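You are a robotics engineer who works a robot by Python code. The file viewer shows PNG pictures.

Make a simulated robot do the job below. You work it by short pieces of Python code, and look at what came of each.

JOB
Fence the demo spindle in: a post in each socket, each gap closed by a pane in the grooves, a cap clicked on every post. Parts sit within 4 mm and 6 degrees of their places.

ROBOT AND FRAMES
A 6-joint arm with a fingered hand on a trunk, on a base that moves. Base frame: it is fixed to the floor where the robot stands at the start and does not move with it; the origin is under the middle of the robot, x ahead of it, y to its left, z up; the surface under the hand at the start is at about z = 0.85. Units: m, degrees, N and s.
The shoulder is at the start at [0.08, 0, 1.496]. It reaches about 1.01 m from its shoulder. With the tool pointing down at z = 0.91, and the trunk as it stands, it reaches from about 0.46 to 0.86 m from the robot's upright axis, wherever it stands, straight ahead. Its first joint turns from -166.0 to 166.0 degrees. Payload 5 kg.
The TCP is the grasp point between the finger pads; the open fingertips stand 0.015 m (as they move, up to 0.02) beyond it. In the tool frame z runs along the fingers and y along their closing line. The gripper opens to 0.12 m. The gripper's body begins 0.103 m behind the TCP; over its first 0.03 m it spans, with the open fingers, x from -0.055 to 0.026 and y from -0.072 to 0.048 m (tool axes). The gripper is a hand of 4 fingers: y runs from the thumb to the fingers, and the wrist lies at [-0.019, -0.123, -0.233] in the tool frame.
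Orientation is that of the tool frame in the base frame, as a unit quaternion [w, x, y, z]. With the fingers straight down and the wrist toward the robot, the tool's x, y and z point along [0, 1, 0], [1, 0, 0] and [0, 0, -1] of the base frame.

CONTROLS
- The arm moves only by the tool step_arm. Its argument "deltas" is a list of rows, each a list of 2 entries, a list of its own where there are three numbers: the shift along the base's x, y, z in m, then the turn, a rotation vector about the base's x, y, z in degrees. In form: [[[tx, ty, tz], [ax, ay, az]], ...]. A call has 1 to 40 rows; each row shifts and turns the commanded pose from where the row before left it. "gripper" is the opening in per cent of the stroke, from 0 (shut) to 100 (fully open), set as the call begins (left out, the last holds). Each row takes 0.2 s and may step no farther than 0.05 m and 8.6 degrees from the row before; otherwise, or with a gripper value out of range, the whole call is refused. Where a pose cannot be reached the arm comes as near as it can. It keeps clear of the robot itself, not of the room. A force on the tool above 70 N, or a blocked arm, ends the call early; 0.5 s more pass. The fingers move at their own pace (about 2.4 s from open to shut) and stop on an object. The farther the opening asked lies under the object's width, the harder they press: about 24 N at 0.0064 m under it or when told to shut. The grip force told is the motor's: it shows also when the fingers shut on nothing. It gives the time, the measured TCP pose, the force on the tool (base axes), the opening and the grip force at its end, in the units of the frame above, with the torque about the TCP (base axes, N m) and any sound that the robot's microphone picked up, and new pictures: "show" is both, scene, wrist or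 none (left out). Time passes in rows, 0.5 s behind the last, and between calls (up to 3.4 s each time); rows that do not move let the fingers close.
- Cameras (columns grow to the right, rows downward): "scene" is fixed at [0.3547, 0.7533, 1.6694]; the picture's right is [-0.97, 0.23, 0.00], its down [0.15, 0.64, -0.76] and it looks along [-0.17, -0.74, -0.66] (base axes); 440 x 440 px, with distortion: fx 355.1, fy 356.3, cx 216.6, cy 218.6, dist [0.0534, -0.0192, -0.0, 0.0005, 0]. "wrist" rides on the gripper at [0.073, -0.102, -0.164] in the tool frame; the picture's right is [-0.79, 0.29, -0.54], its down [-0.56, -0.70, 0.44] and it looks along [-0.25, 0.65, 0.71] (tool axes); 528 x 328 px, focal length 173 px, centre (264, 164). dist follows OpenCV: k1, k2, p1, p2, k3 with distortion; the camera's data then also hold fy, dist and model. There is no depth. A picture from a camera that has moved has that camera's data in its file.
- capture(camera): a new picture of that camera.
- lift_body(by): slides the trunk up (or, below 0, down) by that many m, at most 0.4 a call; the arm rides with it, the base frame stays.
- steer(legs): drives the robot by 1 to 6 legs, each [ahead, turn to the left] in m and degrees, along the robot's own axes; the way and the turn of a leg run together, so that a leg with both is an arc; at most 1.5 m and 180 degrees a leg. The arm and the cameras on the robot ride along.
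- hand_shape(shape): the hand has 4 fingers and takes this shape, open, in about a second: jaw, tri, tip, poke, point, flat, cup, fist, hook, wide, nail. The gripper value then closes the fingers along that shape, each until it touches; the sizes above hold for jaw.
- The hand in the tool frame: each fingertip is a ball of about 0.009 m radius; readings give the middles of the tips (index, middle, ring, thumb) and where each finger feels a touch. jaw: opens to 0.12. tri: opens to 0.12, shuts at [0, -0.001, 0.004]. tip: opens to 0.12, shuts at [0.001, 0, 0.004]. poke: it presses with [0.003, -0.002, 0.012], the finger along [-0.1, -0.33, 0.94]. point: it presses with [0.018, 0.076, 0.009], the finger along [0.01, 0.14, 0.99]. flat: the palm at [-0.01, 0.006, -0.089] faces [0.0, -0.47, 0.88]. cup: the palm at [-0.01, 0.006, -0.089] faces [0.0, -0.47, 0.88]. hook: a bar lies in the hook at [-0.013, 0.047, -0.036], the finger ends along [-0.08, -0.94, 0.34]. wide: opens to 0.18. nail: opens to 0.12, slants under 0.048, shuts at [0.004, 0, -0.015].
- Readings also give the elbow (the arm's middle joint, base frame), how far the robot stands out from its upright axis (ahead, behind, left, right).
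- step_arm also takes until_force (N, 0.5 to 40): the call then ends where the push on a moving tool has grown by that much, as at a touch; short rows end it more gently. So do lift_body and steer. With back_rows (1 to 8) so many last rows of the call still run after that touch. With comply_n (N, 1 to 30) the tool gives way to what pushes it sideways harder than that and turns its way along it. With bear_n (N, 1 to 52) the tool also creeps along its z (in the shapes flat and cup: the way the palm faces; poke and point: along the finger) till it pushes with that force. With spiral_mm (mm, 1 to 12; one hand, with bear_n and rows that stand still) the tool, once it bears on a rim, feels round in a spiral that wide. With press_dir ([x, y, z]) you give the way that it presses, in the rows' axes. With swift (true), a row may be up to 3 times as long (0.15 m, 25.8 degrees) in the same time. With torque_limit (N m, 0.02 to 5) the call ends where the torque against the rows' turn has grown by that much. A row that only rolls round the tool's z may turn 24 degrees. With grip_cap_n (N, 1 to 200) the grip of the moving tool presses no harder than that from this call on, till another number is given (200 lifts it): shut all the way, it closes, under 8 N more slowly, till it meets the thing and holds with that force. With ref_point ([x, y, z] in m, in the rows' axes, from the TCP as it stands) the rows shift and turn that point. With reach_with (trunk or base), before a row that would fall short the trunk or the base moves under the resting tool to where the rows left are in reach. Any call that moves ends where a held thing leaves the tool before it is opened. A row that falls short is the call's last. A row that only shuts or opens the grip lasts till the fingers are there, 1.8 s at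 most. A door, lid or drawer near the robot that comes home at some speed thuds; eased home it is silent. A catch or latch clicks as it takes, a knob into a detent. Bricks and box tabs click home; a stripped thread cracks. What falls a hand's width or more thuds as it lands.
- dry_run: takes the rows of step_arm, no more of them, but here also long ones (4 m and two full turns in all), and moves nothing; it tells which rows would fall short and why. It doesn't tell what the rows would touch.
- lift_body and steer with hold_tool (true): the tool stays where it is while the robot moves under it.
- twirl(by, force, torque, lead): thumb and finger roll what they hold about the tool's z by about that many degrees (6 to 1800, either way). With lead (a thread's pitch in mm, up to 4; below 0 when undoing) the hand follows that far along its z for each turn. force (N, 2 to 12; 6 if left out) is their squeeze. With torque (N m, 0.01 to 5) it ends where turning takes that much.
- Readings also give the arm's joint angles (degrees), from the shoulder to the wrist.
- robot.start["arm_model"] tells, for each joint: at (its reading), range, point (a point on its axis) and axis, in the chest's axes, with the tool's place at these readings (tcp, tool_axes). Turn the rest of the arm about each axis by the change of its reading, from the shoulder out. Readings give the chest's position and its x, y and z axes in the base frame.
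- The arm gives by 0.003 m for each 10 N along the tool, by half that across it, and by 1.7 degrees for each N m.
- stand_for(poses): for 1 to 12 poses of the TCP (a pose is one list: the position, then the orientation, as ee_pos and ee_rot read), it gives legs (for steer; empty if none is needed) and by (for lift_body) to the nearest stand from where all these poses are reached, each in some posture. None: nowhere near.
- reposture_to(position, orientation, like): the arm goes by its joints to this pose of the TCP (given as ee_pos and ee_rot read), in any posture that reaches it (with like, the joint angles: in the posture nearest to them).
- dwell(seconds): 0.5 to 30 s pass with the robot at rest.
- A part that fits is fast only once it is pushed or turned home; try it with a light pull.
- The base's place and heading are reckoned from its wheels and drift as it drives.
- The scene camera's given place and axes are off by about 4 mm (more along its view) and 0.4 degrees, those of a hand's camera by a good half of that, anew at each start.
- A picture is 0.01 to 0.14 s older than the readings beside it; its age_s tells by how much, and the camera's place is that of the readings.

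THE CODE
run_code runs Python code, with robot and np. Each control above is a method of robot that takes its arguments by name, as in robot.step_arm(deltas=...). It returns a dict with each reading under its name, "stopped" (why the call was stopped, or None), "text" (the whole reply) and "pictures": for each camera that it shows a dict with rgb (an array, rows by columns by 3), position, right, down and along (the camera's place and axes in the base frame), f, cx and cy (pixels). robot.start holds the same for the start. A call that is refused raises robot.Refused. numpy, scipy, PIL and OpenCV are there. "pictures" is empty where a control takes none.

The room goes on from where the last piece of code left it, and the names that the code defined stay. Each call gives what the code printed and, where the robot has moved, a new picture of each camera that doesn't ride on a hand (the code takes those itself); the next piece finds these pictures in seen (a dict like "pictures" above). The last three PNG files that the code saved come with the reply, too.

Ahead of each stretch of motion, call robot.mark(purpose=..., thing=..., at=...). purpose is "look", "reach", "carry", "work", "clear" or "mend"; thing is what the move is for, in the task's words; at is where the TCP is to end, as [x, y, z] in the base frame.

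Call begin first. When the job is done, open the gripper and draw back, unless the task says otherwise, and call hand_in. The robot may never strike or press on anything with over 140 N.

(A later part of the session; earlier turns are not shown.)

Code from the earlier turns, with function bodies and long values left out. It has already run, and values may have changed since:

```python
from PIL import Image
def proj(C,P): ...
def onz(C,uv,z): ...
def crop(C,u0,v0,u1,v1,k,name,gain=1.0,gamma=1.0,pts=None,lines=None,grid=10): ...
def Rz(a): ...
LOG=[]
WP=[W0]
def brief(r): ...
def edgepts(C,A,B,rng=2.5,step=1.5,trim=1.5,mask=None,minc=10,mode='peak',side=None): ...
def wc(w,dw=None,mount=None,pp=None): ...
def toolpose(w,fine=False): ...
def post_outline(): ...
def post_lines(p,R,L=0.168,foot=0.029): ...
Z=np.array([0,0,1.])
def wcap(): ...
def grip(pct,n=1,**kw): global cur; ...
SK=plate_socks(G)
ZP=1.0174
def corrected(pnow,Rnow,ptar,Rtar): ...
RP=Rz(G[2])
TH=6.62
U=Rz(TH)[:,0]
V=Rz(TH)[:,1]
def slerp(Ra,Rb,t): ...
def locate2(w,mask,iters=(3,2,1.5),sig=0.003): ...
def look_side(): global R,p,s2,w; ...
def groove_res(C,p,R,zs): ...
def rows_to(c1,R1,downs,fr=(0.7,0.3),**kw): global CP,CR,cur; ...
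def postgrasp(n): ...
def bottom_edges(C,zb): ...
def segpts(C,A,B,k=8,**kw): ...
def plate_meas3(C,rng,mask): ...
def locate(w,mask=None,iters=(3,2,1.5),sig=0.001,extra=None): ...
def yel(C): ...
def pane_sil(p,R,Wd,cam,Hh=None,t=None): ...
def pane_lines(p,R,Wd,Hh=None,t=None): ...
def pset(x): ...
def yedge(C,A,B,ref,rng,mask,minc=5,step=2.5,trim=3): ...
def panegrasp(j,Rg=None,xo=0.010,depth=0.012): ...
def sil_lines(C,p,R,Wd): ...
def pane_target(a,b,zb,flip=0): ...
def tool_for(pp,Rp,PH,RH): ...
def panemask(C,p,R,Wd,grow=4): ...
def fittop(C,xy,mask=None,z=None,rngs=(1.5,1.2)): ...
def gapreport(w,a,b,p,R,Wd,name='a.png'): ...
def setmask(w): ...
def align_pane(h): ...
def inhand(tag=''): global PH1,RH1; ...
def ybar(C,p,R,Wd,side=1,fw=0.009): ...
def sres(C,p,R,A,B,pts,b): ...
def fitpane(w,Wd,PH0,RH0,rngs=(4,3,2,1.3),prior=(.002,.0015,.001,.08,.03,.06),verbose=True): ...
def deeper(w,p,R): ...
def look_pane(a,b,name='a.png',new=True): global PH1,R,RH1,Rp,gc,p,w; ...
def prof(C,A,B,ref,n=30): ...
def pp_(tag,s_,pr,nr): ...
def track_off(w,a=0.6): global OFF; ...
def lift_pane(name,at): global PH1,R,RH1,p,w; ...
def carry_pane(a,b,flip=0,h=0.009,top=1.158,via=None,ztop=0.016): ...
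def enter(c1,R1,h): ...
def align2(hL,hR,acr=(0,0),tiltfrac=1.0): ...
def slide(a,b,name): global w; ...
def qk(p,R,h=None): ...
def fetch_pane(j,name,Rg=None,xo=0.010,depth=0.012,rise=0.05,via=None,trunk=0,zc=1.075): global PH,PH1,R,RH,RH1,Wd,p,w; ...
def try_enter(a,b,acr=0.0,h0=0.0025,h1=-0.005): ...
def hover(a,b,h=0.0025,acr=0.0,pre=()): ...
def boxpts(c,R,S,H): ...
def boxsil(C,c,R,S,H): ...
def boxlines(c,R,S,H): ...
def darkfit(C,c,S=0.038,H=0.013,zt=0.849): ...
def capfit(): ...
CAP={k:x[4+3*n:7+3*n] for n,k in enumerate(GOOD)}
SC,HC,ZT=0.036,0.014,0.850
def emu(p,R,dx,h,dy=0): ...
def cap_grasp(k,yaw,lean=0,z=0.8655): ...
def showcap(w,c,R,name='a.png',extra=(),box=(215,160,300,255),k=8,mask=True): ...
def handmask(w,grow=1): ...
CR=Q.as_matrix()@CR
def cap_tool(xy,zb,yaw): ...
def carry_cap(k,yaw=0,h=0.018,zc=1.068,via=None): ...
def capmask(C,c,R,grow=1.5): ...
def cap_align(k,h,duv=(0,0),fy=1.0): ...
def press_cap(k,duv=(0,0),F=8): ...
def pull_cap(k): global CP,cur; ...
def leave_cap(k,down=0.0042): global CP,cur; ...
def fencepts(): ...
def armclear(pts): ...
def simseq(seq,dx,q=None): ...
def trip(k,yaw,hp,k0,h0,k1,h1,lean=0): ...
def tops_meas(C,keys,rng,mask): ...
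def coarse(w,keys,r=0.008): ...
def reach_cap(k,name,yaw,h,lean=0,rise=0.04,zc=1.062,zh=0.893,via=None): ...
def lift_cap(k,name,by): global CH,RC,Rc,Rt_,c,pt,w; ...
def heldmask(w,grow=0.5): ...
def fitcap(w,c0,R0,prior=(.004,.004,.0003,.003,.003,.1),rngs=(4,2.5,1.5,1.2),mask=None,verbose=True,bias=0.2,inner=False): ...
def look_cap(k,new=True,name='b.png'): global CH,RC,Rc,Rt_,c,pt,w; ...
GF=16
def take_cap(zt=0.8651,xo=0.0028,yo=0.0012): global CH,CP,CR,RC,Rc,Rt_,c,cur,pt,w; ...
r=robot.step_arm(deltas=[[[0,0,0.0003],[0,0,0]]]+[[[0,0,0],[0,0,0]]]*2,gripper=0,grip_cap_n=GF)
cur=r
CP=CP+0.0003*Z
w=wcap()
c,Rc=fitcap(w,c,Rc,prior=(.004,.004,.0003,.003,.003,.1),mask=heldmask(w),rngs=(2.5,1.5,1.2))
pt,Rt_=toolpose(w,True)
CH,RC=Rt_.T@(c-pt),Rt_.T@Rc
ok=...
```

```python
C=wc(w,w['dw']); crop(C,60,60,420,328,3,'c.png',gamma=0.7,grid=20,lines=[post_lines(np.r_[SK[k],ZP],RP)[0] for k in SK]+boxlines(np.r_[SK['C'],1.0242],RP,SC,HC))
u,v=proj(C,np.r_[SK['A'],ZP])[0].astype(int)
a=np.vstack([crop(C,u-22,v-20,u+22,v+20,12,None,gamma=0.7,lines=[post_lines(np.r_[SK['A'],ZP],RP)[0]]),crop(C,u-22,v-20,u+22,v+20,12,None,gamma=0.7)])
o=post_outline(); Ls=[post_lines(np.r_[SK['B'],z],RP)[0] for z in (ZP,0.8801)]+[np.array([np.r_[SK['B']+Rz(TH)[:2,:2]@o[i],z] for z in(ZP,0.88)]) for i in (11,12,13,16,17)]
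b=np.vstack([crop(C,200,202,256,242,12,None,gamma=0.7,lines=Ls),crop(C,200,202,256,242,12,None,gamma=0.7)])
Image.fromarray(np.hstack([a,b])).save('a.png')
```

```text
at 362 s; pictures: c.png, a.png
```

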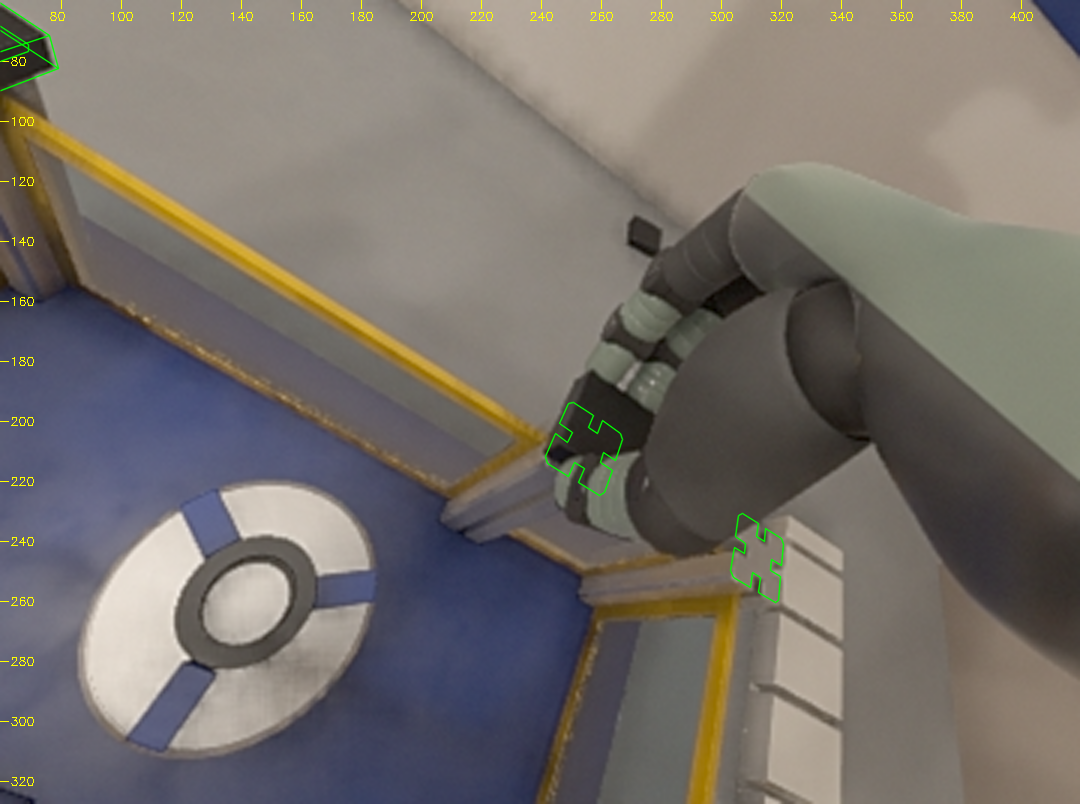

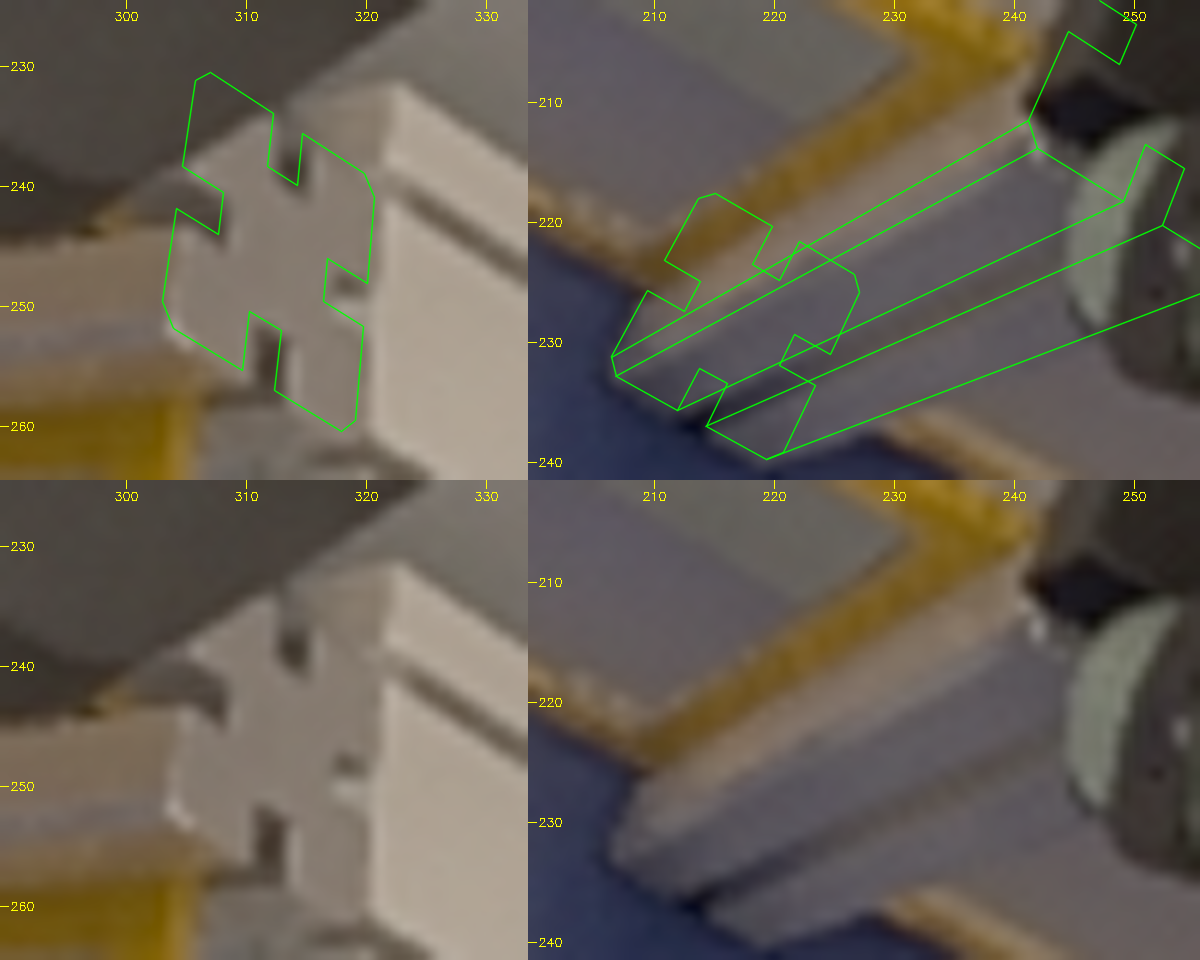

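```python
def press_cap(k,duv=(0,0),F=8):
    robot.mark(purpose='work',thing='press the cap onto its post',at=np.r_[CP[:2],1.025].tolist())
    yaw=(np.degrees(np.arctan2(Rc[1,0],Rc[0,0]))-TH+45)%90-45
    Rtar=slerp(Rc,Rz(np.degrees(np.arctan2(Rc[1,0],Rc[0,0]))-yaw),0.7)
    c1,R1=corrected(c-HC*Rc[:,2],Rc,np.r_[SK[k],ZP+0.002]+duv[0]*U+duv[1]*V,Rtar); print('   corr mm',((c1-CP)*1e3).round(1))
    r=rows_to(c1,R1,[0.0015]*11,fr=(0.55,0.35,0.1),until_force=F); snap='snap' in r['text'] or 'click' in r['text']
    look_cap(k); h=(c-HC*Rc[:,2])[2]-ZP; print('snap',snap,'depth %.1f'%(h*1e3)); return snap and h<-0.0055
ok=press_cap('B',duv=(-0.0004,-0.0005))
if ok: r=pull_cap('B')
```

```text
corr mm [-1.4 -1.9 -5.9]
t 365.0 pos [0.3483, -0.173, 1.0264] yaw 7.5 z [ 0.008 -0.007 -1.   ] F [-1.1, 0.2, 1.9] T [-0.01, -0.04, 0.01] w 0.0281 gf 16.3 | STOP: stopped in row 12: the force on the tool changed by as much as was asked; the commanded pose now lies on the row's line, as far along as the tool got
     touch: [[0.0079, 0.016, 0.0054], [-0.0139, 0.0159, 0.0051], -, [-0.0002, -0.0211, 0.0039]]
     joints allow a turn about the tool's z of: [90.0, -60.0]
     heard: snap
     stopped in row 12: the force on the tool changed by as much as was asked; the commanded pose now lies on the row's line, as far along as the tool got
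   cam tool [ 0.3488 -0.1732  1.0259] yaw 7.61 [ 0.0085 -0.0047 -1.    ] -cmd mm [ 0.5 -0.2 -0.5]
   nothing to locate by
   cap dx mm [ 0.1 -0.  -0.1] rot [ 0.  -0.2 -0.3] 65:0.07(7) 54:-0.08(23) 40:0.09(4) 03:0.00(14) 32:0.01(2) 12:-0.12(6) 10:0.01(19) | top [ 0.3486 -0.1767  1.0251] yaw 6.2 in tool [-0.0034 -0.0007  0.0008]
   post A off u,v -0.8 -1.6 yaw 7.2 n 10
   cap rim vs post B u -1.3 v -1.7 h -6.3 yaw -0.4 up [0.0004 0.     1.    ]
snap True depth -6.3
t 366.3 pos [0.3478, -0.1716, 1.0274] yaw 7.5 z [ 0.007 -0.004 -1.   ] F [0.5, -0.4, -2.4] T [0.02, -0.01, -0.01] w 0.028 gf 16.3 | STOP: None
     mean force: [0.28, -0.03, -2.5]
     touch: [[0.0076, 0.0163, 0.0053], [-0.0139, 0.0163, 0.0041], -, [0.0004, -0.0213, 0.0037]]
     joints allow a turn about the tool's z of: [90.0, -60.0]
   cam tool [ 0.3492 -0.1731  1.0271] yaw 7.52 [ 0.0075 -0.0042 -1.    ] -cmd mm [ 0.9 -0.1 -2.3]
   nothing to locate by
   cap dx mm [-0.   0.  -0.2] rot [-0.1  0.1  0. ] 65:0.06(7) 54:-0.08(23) 40:0.06(4) 03:0.02(14) 32:-0.01(3) 12:-0.08(6) 10:-0.04(20) | top [ 0.349  -0.1765  1.026 ] yaw 6.1 in tool [-0.0033 -0.0007  0.0011]
   post A off u,v -0.7 -1.3 yaw 6.5 n 10
   cap rim vs post B u -0.9 v -1.6 h -5.4 yaw -0.5 up [0.0026 0.0024 1.    ]
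at 366 s; pictures: scene, b.png
```

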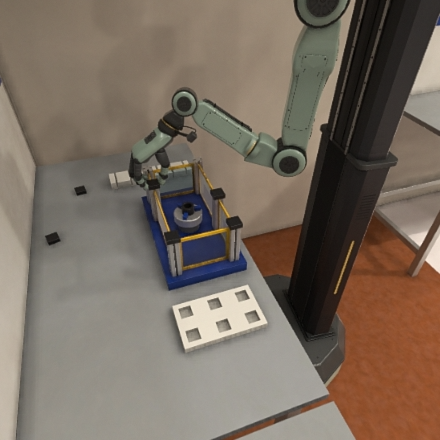

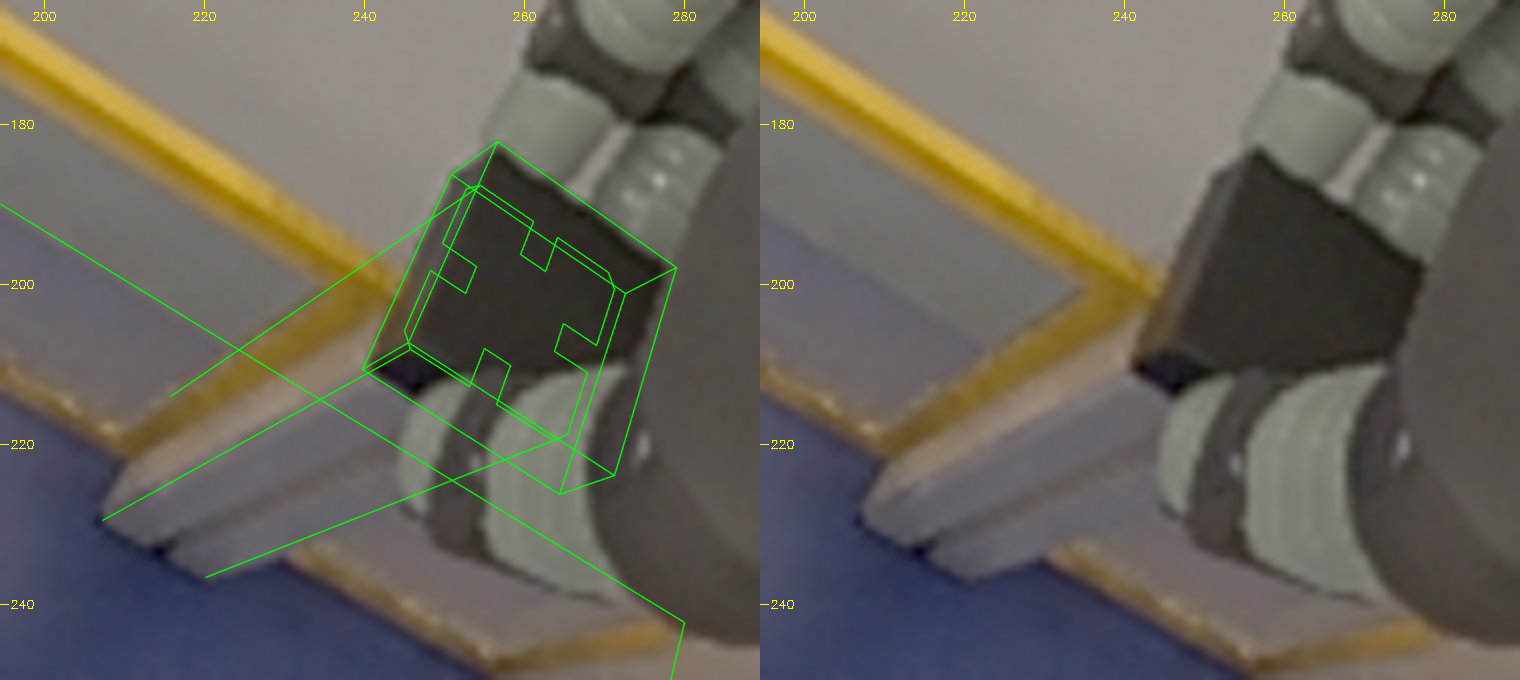

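```python
ok=leave_cap('B')
OFF=np.array([0.0003,0.0005,-0.0012]); PIT=-0.3
if ok:
    ok=reach_cap(2,'cap by the back wall',-69,1.315,rise=0.032); print(ok)
    if ok: w=wcap(); c,Rc=fitcap(w,np.r_[CAP[2][:2],ZT+HC],Rz(CAP[2][2]-90)); showcap(w,c,Rc)
```

```text
t 367.2 pos [0.3488, -0.1724, 1.0272] yaw 7.5 z [ 0.01  -0.006 -1.   ] F [-1.0, 0.1, 3.6] T [-0.02, 0.06, 0.02] w 0.0278 gf 16.0 | STOP: None
     touch: [[0.0078, 0.0155, 0.0047], [-0.0141, 0.0166, 0.0049], -, [0.0006, -0.0209, 0.0035]]
     joints allow a turn about the tool's z of: [90.0, -60.0]
t 368.8 pos [0.3492, -0.1724, 1.0239] yaw 7.5 z [ 0.007 -0.004 -1.   ] F [0.3, 0.0, 0.6] T [-0.02, 0.0, 0.01] w 0.052 gf 0.0 | STOP: None
     mean force: [-0.2, 0.05, 1.44]
     joints allow a turn about the tool's z of: [90.0, -60.0]
     tips [[0.0079, 0.0354, 0.0055], [-0.0142, 0.0349, 0.0061], [-0.035, 0.0357, 0.0004], [0.0, -0.037, 0.004]]
t 370.0 pos [0.3466, -0.1737, 1.0566] yaw 7.5 z [ 0.008 -0.007 -1.   ] F [-0.1, -0.5, -0.9] T [-0.01, 0.03, 0.02] w 0.0524 gf 0.1 | STOP: None
     joints allow a turn about the tool's z of: [80.0, -50.0]
     err mm [-1.7 -0.7 -0.6] J [20.6, -1.6, 0.0, 129.3, 16.0, -93.3, -21.6]
arm axis to fence 0.103 last elbow 33.1
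t 373.0 pos [0.6924, -0.1747, 1.0992] yaw -68.7 z [ 0.002 -0.01  -1.   ] F [0.1, 0.5, 1.2] T [-0.01, -0.01, -0.01] w 0.0524 gf 0.1 | STOP: None
     joints allow a turn about the tool's z of: [10.0, -120.0]
     err mm [ 0.1 -0.6 -0. ] J [-2.0, 56.8, 0.0, 39.8, -35.5, -84.3, 71.1]
t 376.1 pos [0.6919, -0.1745, 0.8941] yaw -68.6 z [ 0.004 -0.009 -1.   ] F [-0.2, -0.2, -0.1] T [-0.06, -0.06, -0.04] w 0.0524 gf 0.1 | STOP: None
     err mm [-0.4 -0.4 -0.1] J [-2.0, 56.7, 0.0, 40.1, -35.5, -84.3, 71.0] chest [-0.1537, -0.1, 1.3154]
True
   cam tool [ 0.6923 -0.174   0.8928] yaw -68.57 [ 0.0033 -0.0091 -1.    ] -cmd mm [-0.1  0.  -1.4]
   cap dx mm [ 0.3 -3.   0.2] rot [-0.  -0.  -0.2] 65:-0.09(11) 54:-0.26(22) 40:0.07(2) 03:-0.18(22) 32:-0.11(13) | top [ 0.6872 -0.176   0.8642] yaw -69.3 in tool [-0.0054 -0.0003  0.0286]
at 376 s; pictures: scene, a.png
```

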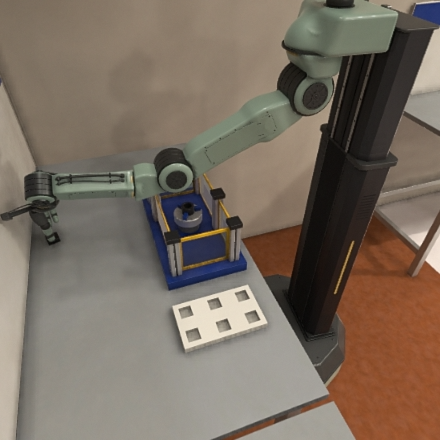

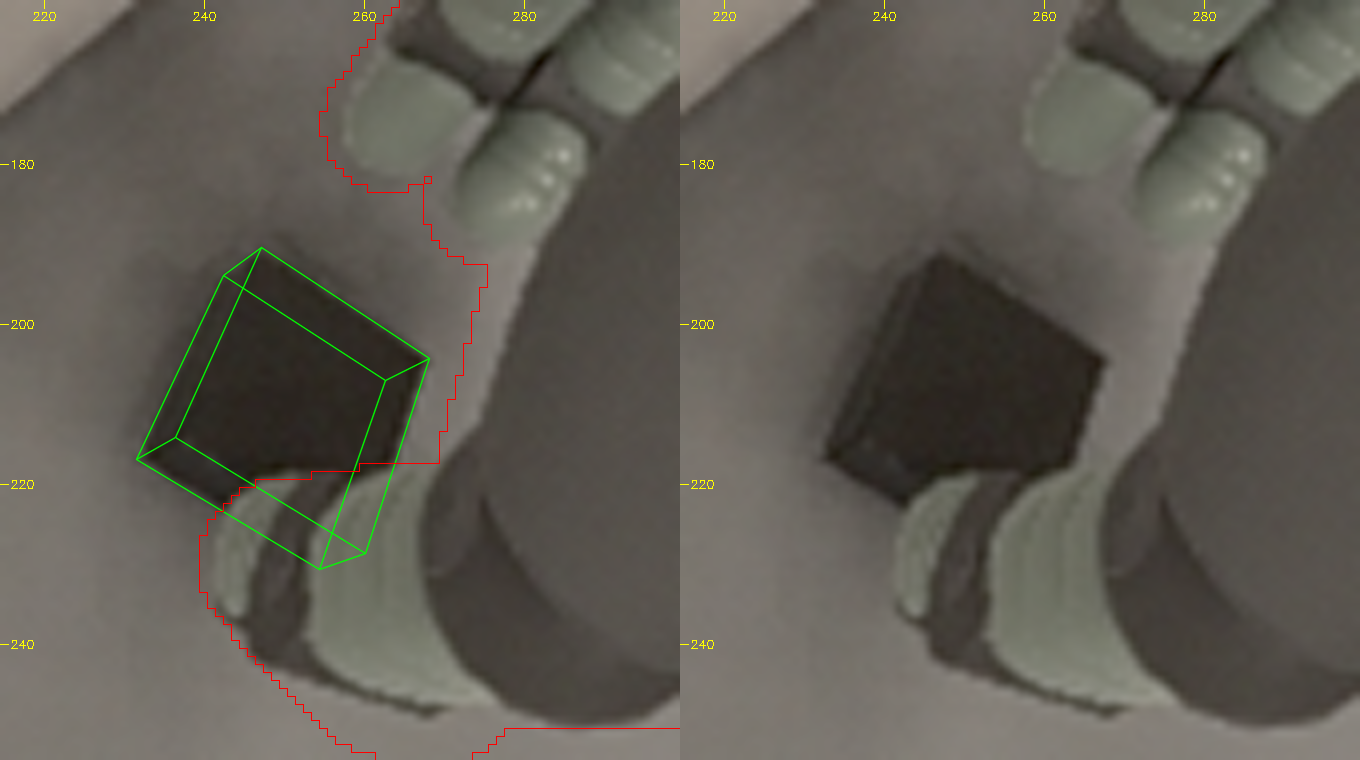

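```python
def take_cap(zt=0.8655,xo=0.0028,yo=0.0008):
    global w,c,Rc,CH,RC,pt,Rt_,cur,CP,CR
    pt,Rt_=toolpose(w,True)
    ey=(np.degrees(np.arctan2(Rc[1,0],Rc[0,0])-np.arctan2(Rt_[1,1],Rt_[0,1]))+45)%90-45
    tg=c[:2]+(xo*Rt_[:,0]-yo*Rt_[:,1])[:2]; z0=(pt[2]+cur['ee_pos'][2]+CP[2]-0.0005)/3
    d=np.r_[tg-pt[:2],zt-z0]; print('   shift mm',(d*1e3).round(1),'turn %.1f'%ey)
    fr=(0.3,0.35,0.22,0.09,0.04); fx=(0.5,0.5,0,0,0)
    rows=[[[d[0]*b,d[1]*b,d[2]*a],[0,0,ey*b]] for a,b in zip(fr,fx)]
    r=robot.step_arm(deltas=rows); cur=r; LOG.append(r); brief(r); CP=CP+d; CR=Rz(ey)@CR
    if r['stopped'] or r['contact_force'][2]>5: return False
    w=wcap(); c,Rc=fitcap(w,c,Rc); pt,Rt_=toolpose(w,True); q=Rt_.T@(c-pt)
    if abs(q[0]+xo)>0.003 or abs(q[1]-yo)>0.004 or not -0.002<q[2]<0.0018: print('CHECK'); showcap(w,c,Rc); return False
    r=grip(0,n=4,grip_cap_n=GF)
    w=wcap(); c,Rc=fitcap(w,c,Rc,prior=(.004,.004,.0003,.003,.003,.1),mask=heldmask(w),rngs=(2.5,1.5,1.2)); pt,Rt_=toolpose(w,True); CH,RC=Rt_.T@(c-pt),Rt_.T@Rc
    showcap(w,c,Rc,mask=False)
    return 0.027<r['grip_width']<0.035 and r['grip_force']>12
ok=take_cap(); print(ok,CH)
if ok: ok=lift_cap('A','cap to the far right post',0.195)
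if ok: ok=carry_cap('A',h=0.008,zc=1.064)
if ok: look_cap('A')
```

```text
shift mm [ -2.8  -0.2 -28. ] turn -0.8
t 377.4 pos [0.6892, -0.1744, 0.8655] yaw -69.5 z [ 0.002 -0.01  -1.   ] F [-0.3, -0.3, 0.1] T [-0.03, -0.03, 0.03] w 0.0524 gf 0.1 | STOP: None
     joints allow a turn about the tool's z of: [0.0, -110.0]
   cam tool [ 0.6905 -0.1747  0.8647] yaw -69.43 [ 0.0027 -0.0099 -0.9999] -cmd mm [ 0.9 -0.4 -1.4]
   cap dx mm [1.1 0.8 0. ] rot [-0.  -0.   0.1] 65:-0.07(9) 54:-0.18(23) 40:0.21(4) 03:-0.15(2) | top [ 0.6884 -0.1767  0.8642] yaw -69.2 in tool [-0.0027  0.0011  0.0005]
t 379.0 pos [0.6892, -0.1744, 0.8657] yaw -69.5 z [ 0.004 -0.009 -1.   ] F [-0.4, -0.4, -0.2] T [0.04, -0.05, -0.02] w 0.0295 gf 16.2 | STOP: None
     mean force: [-0.14, -0.09, 0.04]
     touch: [[0.0068, 0.0165, 0.0056], [-0.0143, 0.0174, 0.0048], -, [0.0006, -0.0203, 0.0045]]
     joints allow a turn about the tool's z of: [0.0, -110.0]
     tips [[0.0079, 0.0228, 0.0043], [-0.0135, 0.0243, 0.0054], [-0.0346, 0.0174, 0.0008], [-0.0002, -0.0272, 0.0036]]
   cam tool [ 0.6905 -0.1745  0.8649] yaw -69.44 [ 0.0033 -0.0097 -0.9999] -cmd mm [ 0.9 -0.3 -1.3]
   cap dx mm [-1.2 -0.7 -0.2] rot [0.  0.  1.9] 65:0.02(7) 54:0.08(24) 40:0.50(2) 03:0.06(14) 32:0.26(3) | top [ 0.6873 -0.1758  0.864 ] yaw -67.3 in tool [-0.0034  0.      0.0009]
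True [-0.0034  0.      0.0009]
t 382.0 pos [0.6896, -0.1737, 1.0601] yaw -69.5 z [ 0.001 -0.008 -1.   ] F [-0.6, -0.2, -0.3] T [-0.03, -0.01, -0.02] w 0.0294 gf 16.1 | STOP: None
     touch: [[0.0074, 0.0151, 0.0059], [-0.0148, 0.017, 0.0051], -, [0.0003, -0.0203, 0.0037]]
     err mm [ 0.   0.6 -1.1] J [-2.1, 56.7, 0.0, 35.4, -36.0, -81.1, 74.5] chest [-0.1538, -0.0997, 1.5103]
   cam tool [ 0.6904 -0.1744  1.059 ] yaw -69.47 [ 0.0021 -0.0093 -1.    ] -cmd mm [ 0.8 -0.1 -2.2]
   cap dx mm [-0.3 -0.4 -0. ] rot [ 0.1  0.1 -0.8] 65:0.05(7) 54:-0.08(24) 40:0.08(4) 03:0.09(14) | top [ 0.6867 -0.1755  1.0581] yaw -68.1 in tool [-0.0038 -0.0002  0.0009]
J6 min -94.7 elbow 45.1 120.1
t 385.4 pos [0.3614, -0.2718, 1.0413] yaw 5.4 z [ 0.016 -0.001 -1.   ] F [0.3, 0.0, -0.8] T [0.02, 0.02, 0.01] w 0.0294 gf 15.9 | STOP: None
     touch: [[0.0072, 0.0159, 0.0047], [-0.0151, 0.0167, 0.0049], -, [-0.0002, -0.0197, 0.0045]]
     joints allow a turn about the tool's z of: [100.0, -50.0]
     err mm [ 0.7 -1.  -0.2] J [34.0, 4.8, 0.0, 120.6, 22.6, -93.7, -30.7]
   cam tool [ 0.363  -0.2705  1.0419] yaw 5.50 [ 0.0168  0.0021 -0.9999] -cmd mm [2.2 0.4 0.4]
   nothing to locate by
   cap dx mm [-0.   0.2 -0.5] rot [-0.3 -0.   0.3] 65:-0.16(7) 54:0.09(24) 40:0.10(3) 03:-0.11(14) 32:0.22(5) 10:-0.05(20) | top [ 0.3631 -0.2741  1.0405] yaw 7.1 in tool [-0.0036 -0.0003  0.0014]
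   cap rim vs post A u 2.0 v -0.2 h 9.1 yaw 0.5 up [-0.0052  0.0023  1.    ]
at 385 s; pictures: scene, a.png, b.png
```

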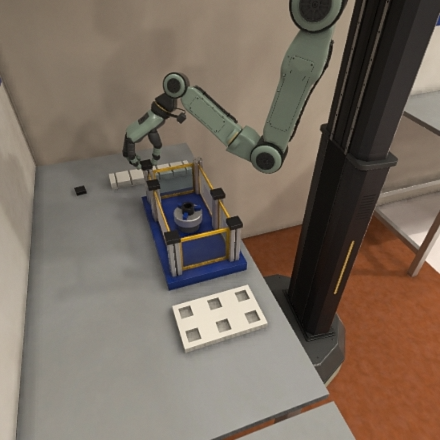

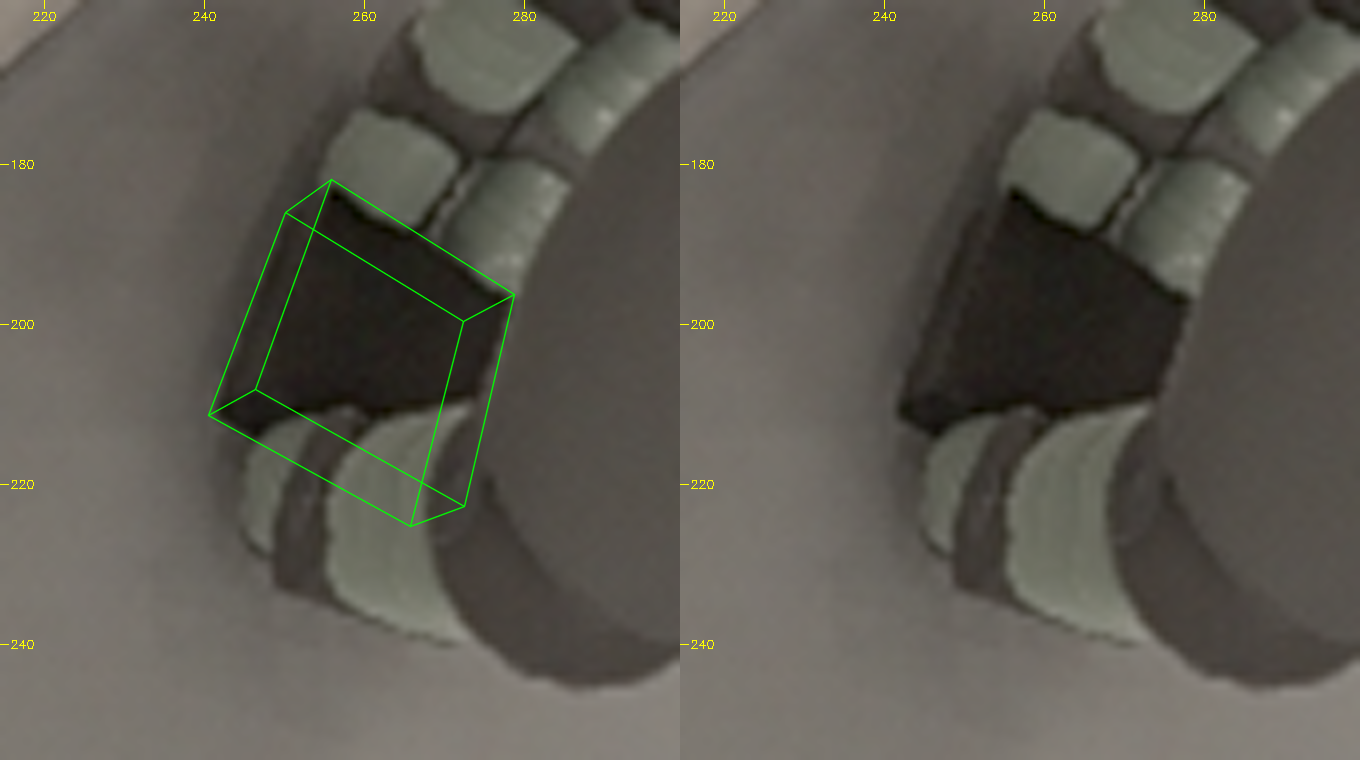

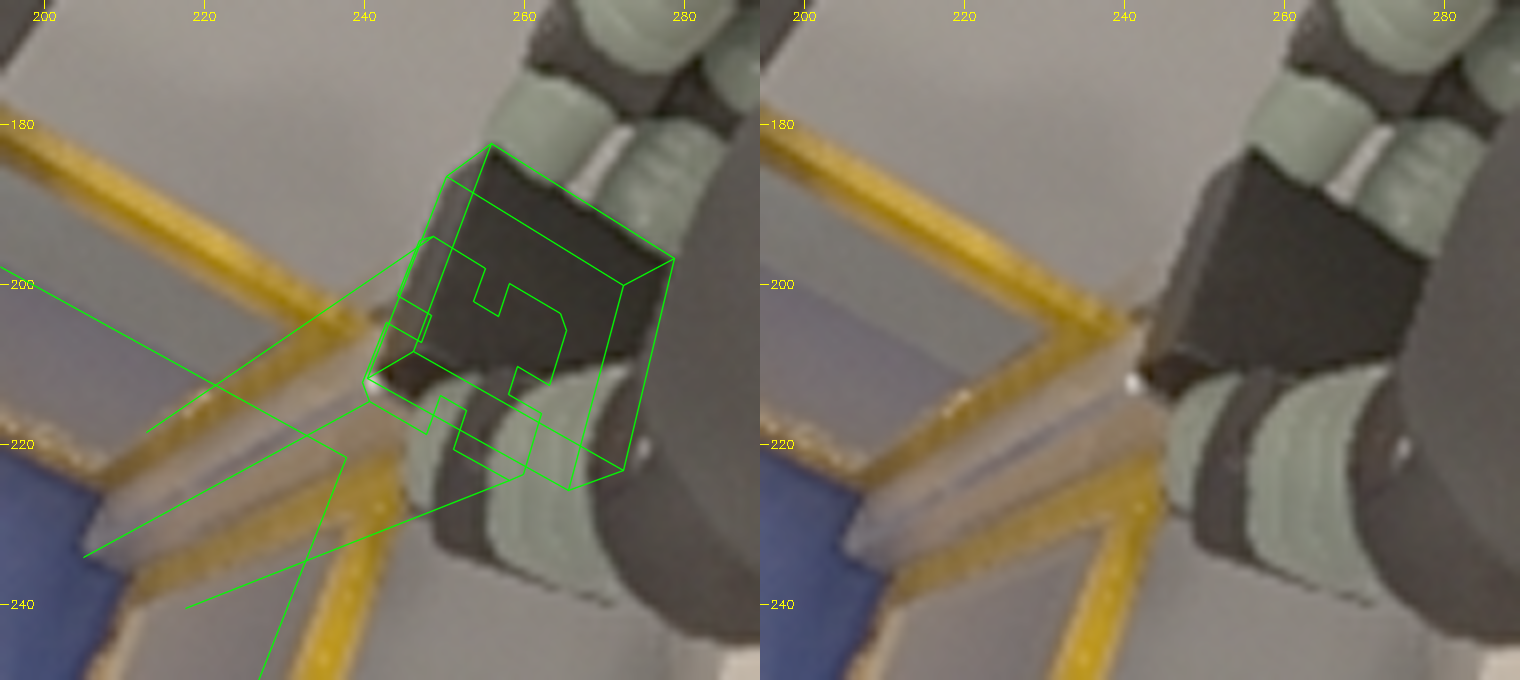

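```python
w['dw']=np.array([0,0,-0.0014,0,0,0.]); C=wc(w,w['dw'])
cb,Rb=fitcap(w,np.r_[SK['B'],1.0242],RP,prior=(.003,.003,.0001,.002,.002,.03),rngs=(3,2,1.3)); print('B off',(cb[:2]-SK['B'])@np.c_[U[:2],V[:2]]*1e3)
def ptop(C,a,b,near):
    e=SK[b]-SK[a]; L=np.linalg.norm(e); e/=L; n=np.array([e[1],-e[0]]); n*=np.sign(n@(C['position'][:2]-SK[a]))
    A=np.r_[SK[a]+0.025*e-0.002*n,1.005]; B=np.r_[SK[a]+min(L-0.025,0.08)*e-0.002*n,1.005]
    pts=edgepts(C,A,B,rng=2.5,mask=handmask(w,2),mode='near'); P=np.array([onz(C,q,1.005) for t,q in pts]); return np.median((P[:,:2]-A[:2])@n)*n@np.c_[U[:2],V[:2]]*1e3,len(pts)
print('pane AB far edge off',ptop(C,'A','B',0),'pane AF',ptop(C,'A','F',0))
o=post_outline(); Ls=[post_lines(np.r_[SK['A'],z],RP)[0] for z in (ZP,0.8801)]+[np.array([np.r_[SK['A']+Rz(TH)[:2,:2]@o[i],z] for z in(ZP,0.88)]) for i in (10,11,12,13)]
Image.fromarray(np.vstack([crop(C,198,196,256,242,12,None,gamma=0.7,lines=Ls),crop(C,198,196,256,242,12,None,gamma=0.7)])).save('a.png')
# the same measures on the picture taken over post B, whose cap went on well
w_=[x for x in WP if abs(x.get('cmd',[[0,0,0]])[0][1]+0.1724)<0.001 and abs(x['cmd'][0][2]-1.0406)<0.002][-1]; Cb=wc(w_,np.array([0,0,-0.0009,0,0,0.])); print('at B: pane BC',ptop(Cb,'B','C',0))
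```

```text
cap dx mm [0.8 0.8 0. ] rot [-0.  -0.  -1.3] 65:-0.23(33) 51:-0.03(3) 10:-0.23(28) 03:-0.22(30) 37:-0.09(3) 76:-0.17(25) | top [ 0.3503 -0.174   1.0242] yaw 5.3 in tool [ 0.0973 -0.0036  0.0163]
B off [0.7976 0.7629]
pane AB far edge off (array([0.3479, 0.    ]), 25) pane AF (array([ 0.0001, -0.7624]), 35)
at B: pane BC (array([-1.0009, -0.0001]), 27)
at 385 s; pictures: a.png
```

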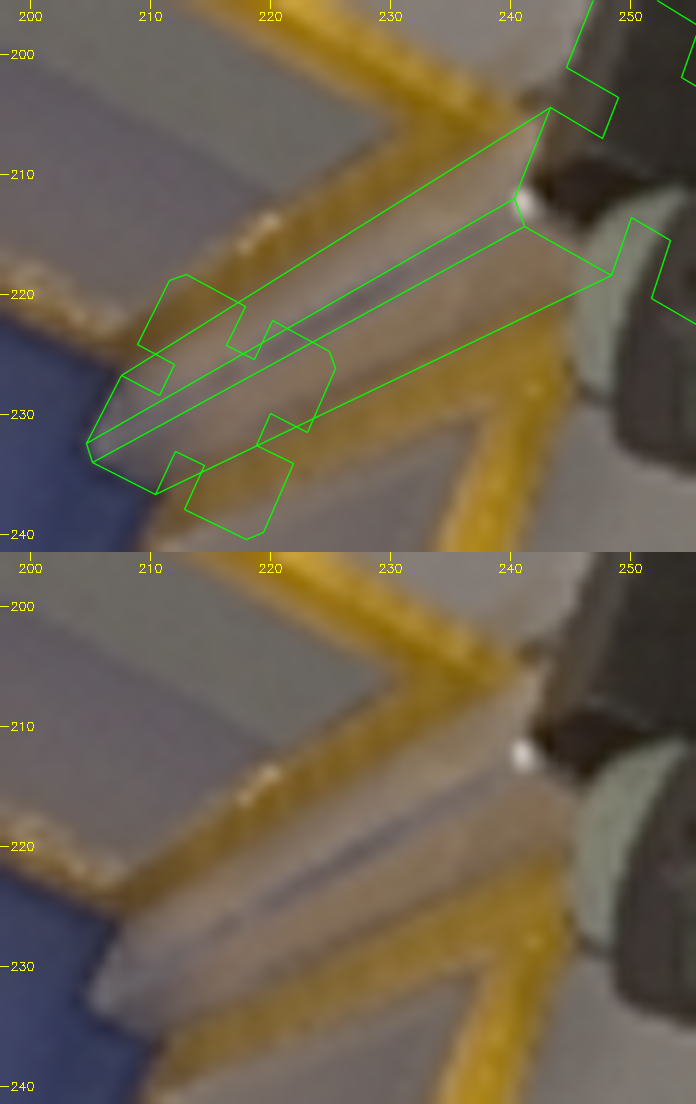

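```python
look_cap('A',new=False)
ok=press_cap('A',duv=(0.0004,-0.0002))
if ok or 'snap' in cur['text']: r=pull_cap('A')
```

```text
cap dx mm [ 0.1 -0.1 -0.3] rot [-0.1 -0.1  0.1] 65:-0.18(7) 54:0.10(24) 40:0.09(3) 03:-0.14(14) 32:0.19(5) 10:-0.04(20) | top [ 0.3632 -0.2742  1.0388] yaw 7.2 in tool [-0.0037 -0.0001  0.0017]
   cap rim vs post A u 2.2 v -0.3 h 7.4 yaw 0.6 up [-0.0076  0.003   1.    ]
   corr mm [-1.7 -0.1 -5.4]
t 388.6 pos [0.3594, -0.2723, 1.0267] yaw 5.3 z [ 0.02   0.001 -1.   ] F [-0.8, 0.6, 1.2] T [0.0, 0.01, 0.01] w 0.0294 gf 16.2 | STOP: stopped in row 13: the force on the tool changed by as much as was asked; the commanded pose now lies on the row's line, as far along as the tool got
     touch: [[0.0077, 0.016, 0.0052], [-0.0157, 0.0173, 0.0051], -, [-0.0005, -0.0197, 0.0041]]
     joints allow a turn about the tool's z of: [100.0, -50.0]
     heard: snap
     stopped in row 13: the force on the tool changed by as much as was asked; the commanded pose now lies on the row's line, as far along as the tool got
   cam tool [ 0.36   -0.2704  1.027 ] yaw 5.47 [ 0.0194  0.0007 -0.9998] -cmd mm [0.6 1.9 0.3]
   nothing to locate by
   cap dx mm [ 0.4 -0.2 -0.2] rot [ 0.1  0.  -0.2] 65:0.04(7) 54:0.03(23) 40:0.10(3) 03:-0.06(15) 32:0.31(6) 10:-0.02(20) | top [ 0.3607 -0.2743  1.0251] yaw 7.0 in tool [-0.0039  0.0003  0.0019]
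   cap rim vs post A u -0.3 v -0.1 h -6.3 yaw 0.4 up [-0.0096  0.0027  1.    ]
snap True depth -6.3
t 389.8 pos [0.3587, -0.2721, 1.029] yaw 5.3 z [ 0.011  0.001 -1.   ] F [-0.3, 0.0, -2.0] T [-0.03, -0.02, 0.01] w 0.0292 gf 16.2 | STOP: None
     mean force: [-0.06, -0.08, -1.64]
     touch: [[0.0073, 0.0157, 0.0058], [-0.0149, 0.0176, 0.0049], -, [-0.0004, -0.0198, 0.0046]]
     joints allow a turn about the tool's z of: [100.0, -50.0]
   cam tool [ 0.3599 -0.2694  1.0274] yaw 5.37 [ 0.0117  0.0038 -0.9999] -cmd mm [ 0.5  2.9 -2.3]
   nothing to locate by
   cap dx mm [ 0.   0.  -0.4] rot [-0.2  0.   0.1] 65:-0.02(6) 54:0.01(23) 40:0.12(3) 03:-0.05(16) 32:0.25(10) 10:-0.02(20) | top [ 0.3606 -0.2733  1.0251] yaw 7.0 in tool [-0.0039  0.0003  0.0023]
   cap rim vs post A u -0.4 v 0.9 h -6.3 yaw 0.3 up [-0.0016  0.0025  1.    ]
at 390 s; pictures: scene, b.png
```

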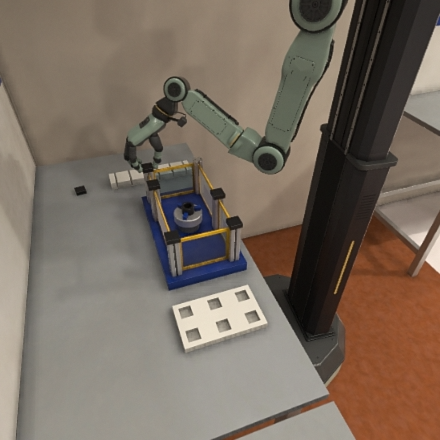

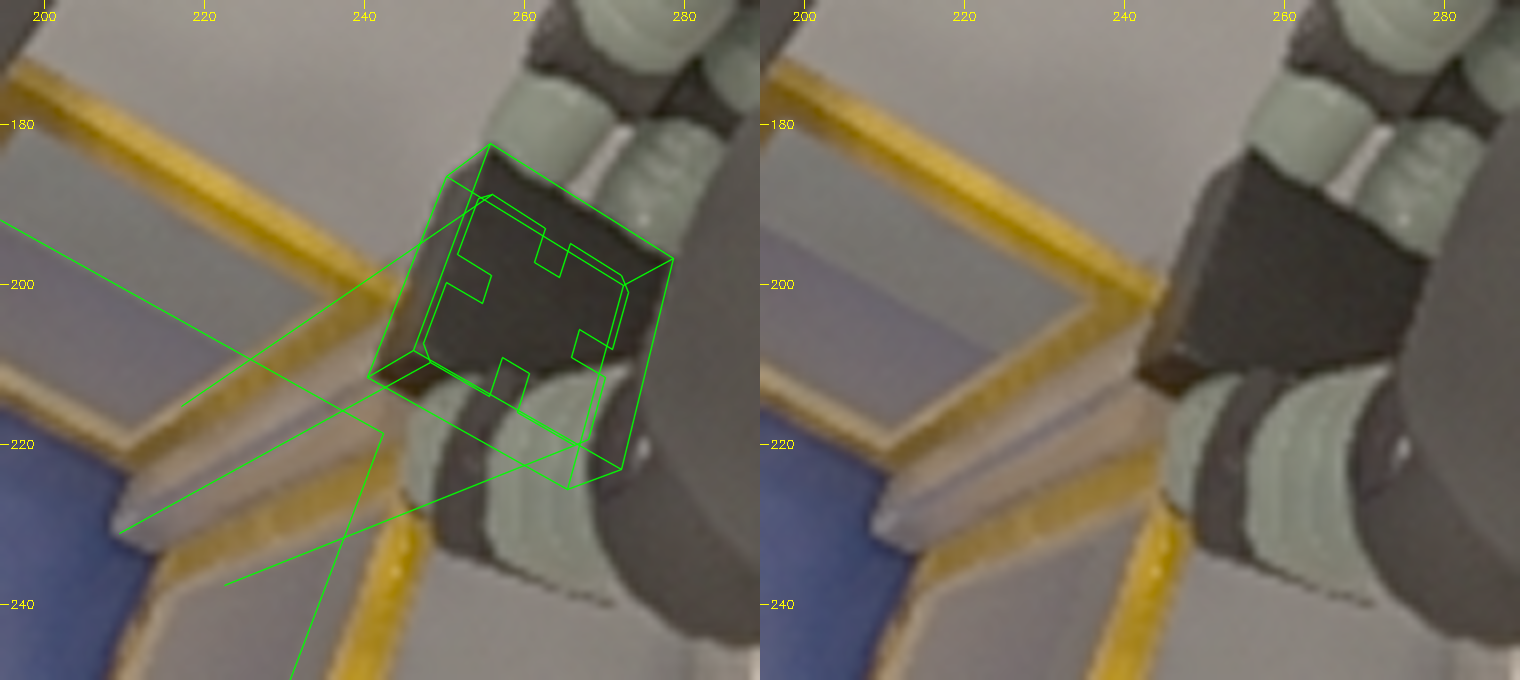

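```python
ok=leave_cap('A')
OFF=np.array([0.001,0.0012,-0.001])
if ok:
    ok=reach_cap(1,'last cap',15,1.345,rise=0.032); print(ok)
    if ok: w=wcap(); c,Rc=fitcap(w,np.r_[CAP[1][:2],ZT+HC],Rz(CAP[1][2])); showcap(w,c,Rc)
```

```text
t 390.6 pos [0.3582, -0.2707, 1.0278] yaw 5.4 z [ 0.014  0.003 -1.   ] F [0.6, 1.4, 2.7] T [0.0, -0.01, 0.02] w 0.0294 gf 15.5 | STOP: None
     touch: [[0.0067, 0.0154, 0.0052], [-0.0152, 0.0163, 0.0037], -, [0.0004, -0.0211, 0.0039]]
     joints allow a turn about the tool's z of: [100.0, -50.0]
t 392.1 pos [0.3589, -0.2705, 1.0253] yaw 5.2 z [ 0.01  -0.001 -1.   ] F [0.3, -0.1, -0.5] T [0.0, 0.02, -0.01] w 0.0523 gf 0.1 | STOP: None
     mean force: [0.16, 0.01, 0.91]
     joints allow a turn about the tool's z of: [100.0, -50.0]
     tips [[0.0078, 0.0346, 0.0054], [-0.0156, 0.035, 0.0035], [-0.0355, 0.0365, 0.0002], [0.0002, -0.0364, 0.0037]]
t 393.1 pos [0.358, -0.2714, 1.0571] yaw 5.2 z [ 0.013 -0.001 -1.   ] F [0.2, -0.8, -0.8] T [0.02, -0.06, -0.06] w 0.0526 gf 0.0 | STOP: None
     joints allow a turn about the tool's z of: [90.0, -40.0]
     err mm [-1.4  0.9 -0.4] J [34.1, 5.9, 0.0, 122.5, 22.6, -96.7, -29.6]
arm axis to fence 0.097 last elbow 36.7
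t 395.5 pos [0.6174, -0.4226, 1.0567] yaw 14.9 z [-0.002  0.001 -1.   ] F [1.2, 0.3, 0.0] T [-0.02, 0.02, 0.0] w 0.0526 gf 0.0 | STOP: None
     joints allow a turn about the tool's z of: [110.0, -10.0]
     err mm [-0.1  2.8 -1.8] J [33.6, 53.0, 0.0, 42.8, 27.9, -71.4, -51.0]
t 398.1 pos [0.6187, -0.4236, 0.8943] yaw 14.9 z [-0.003 -0.    -1.   ] F [-0.2, 0.8, 0.0] T [0.0, -0.01, 0.04] w 0.0526 gf 0.0 | STOP: None
     err mm [1.2 1.8 0.3] J [33.7, 52.9, 0.0, 43.0, 27.9, -71.4, -51.0] chest [-0.1545, -0.0987, 1.3452]
True
   cam tool [ 0.6194 -0.4236  0.894 ] yaw 14.92 [-0.0021 -0.0029 -1.    ] -cmd mm [ 1.9  1.8 -0. ]
   cap dx mm [1.1 0.1 0.2] rot [-0. -0.  0.] 65:-0.11(12) 54:-0.12(22) 40:-0.05(2) 03:-0.10(22) 32:-0.28(14) | top [ 0.6203 -0.4267  0.8642] yaw 15.1 in tool [-0.0032  0.0002  0.0298]
at 398 s; pictures: scene, a.png
```

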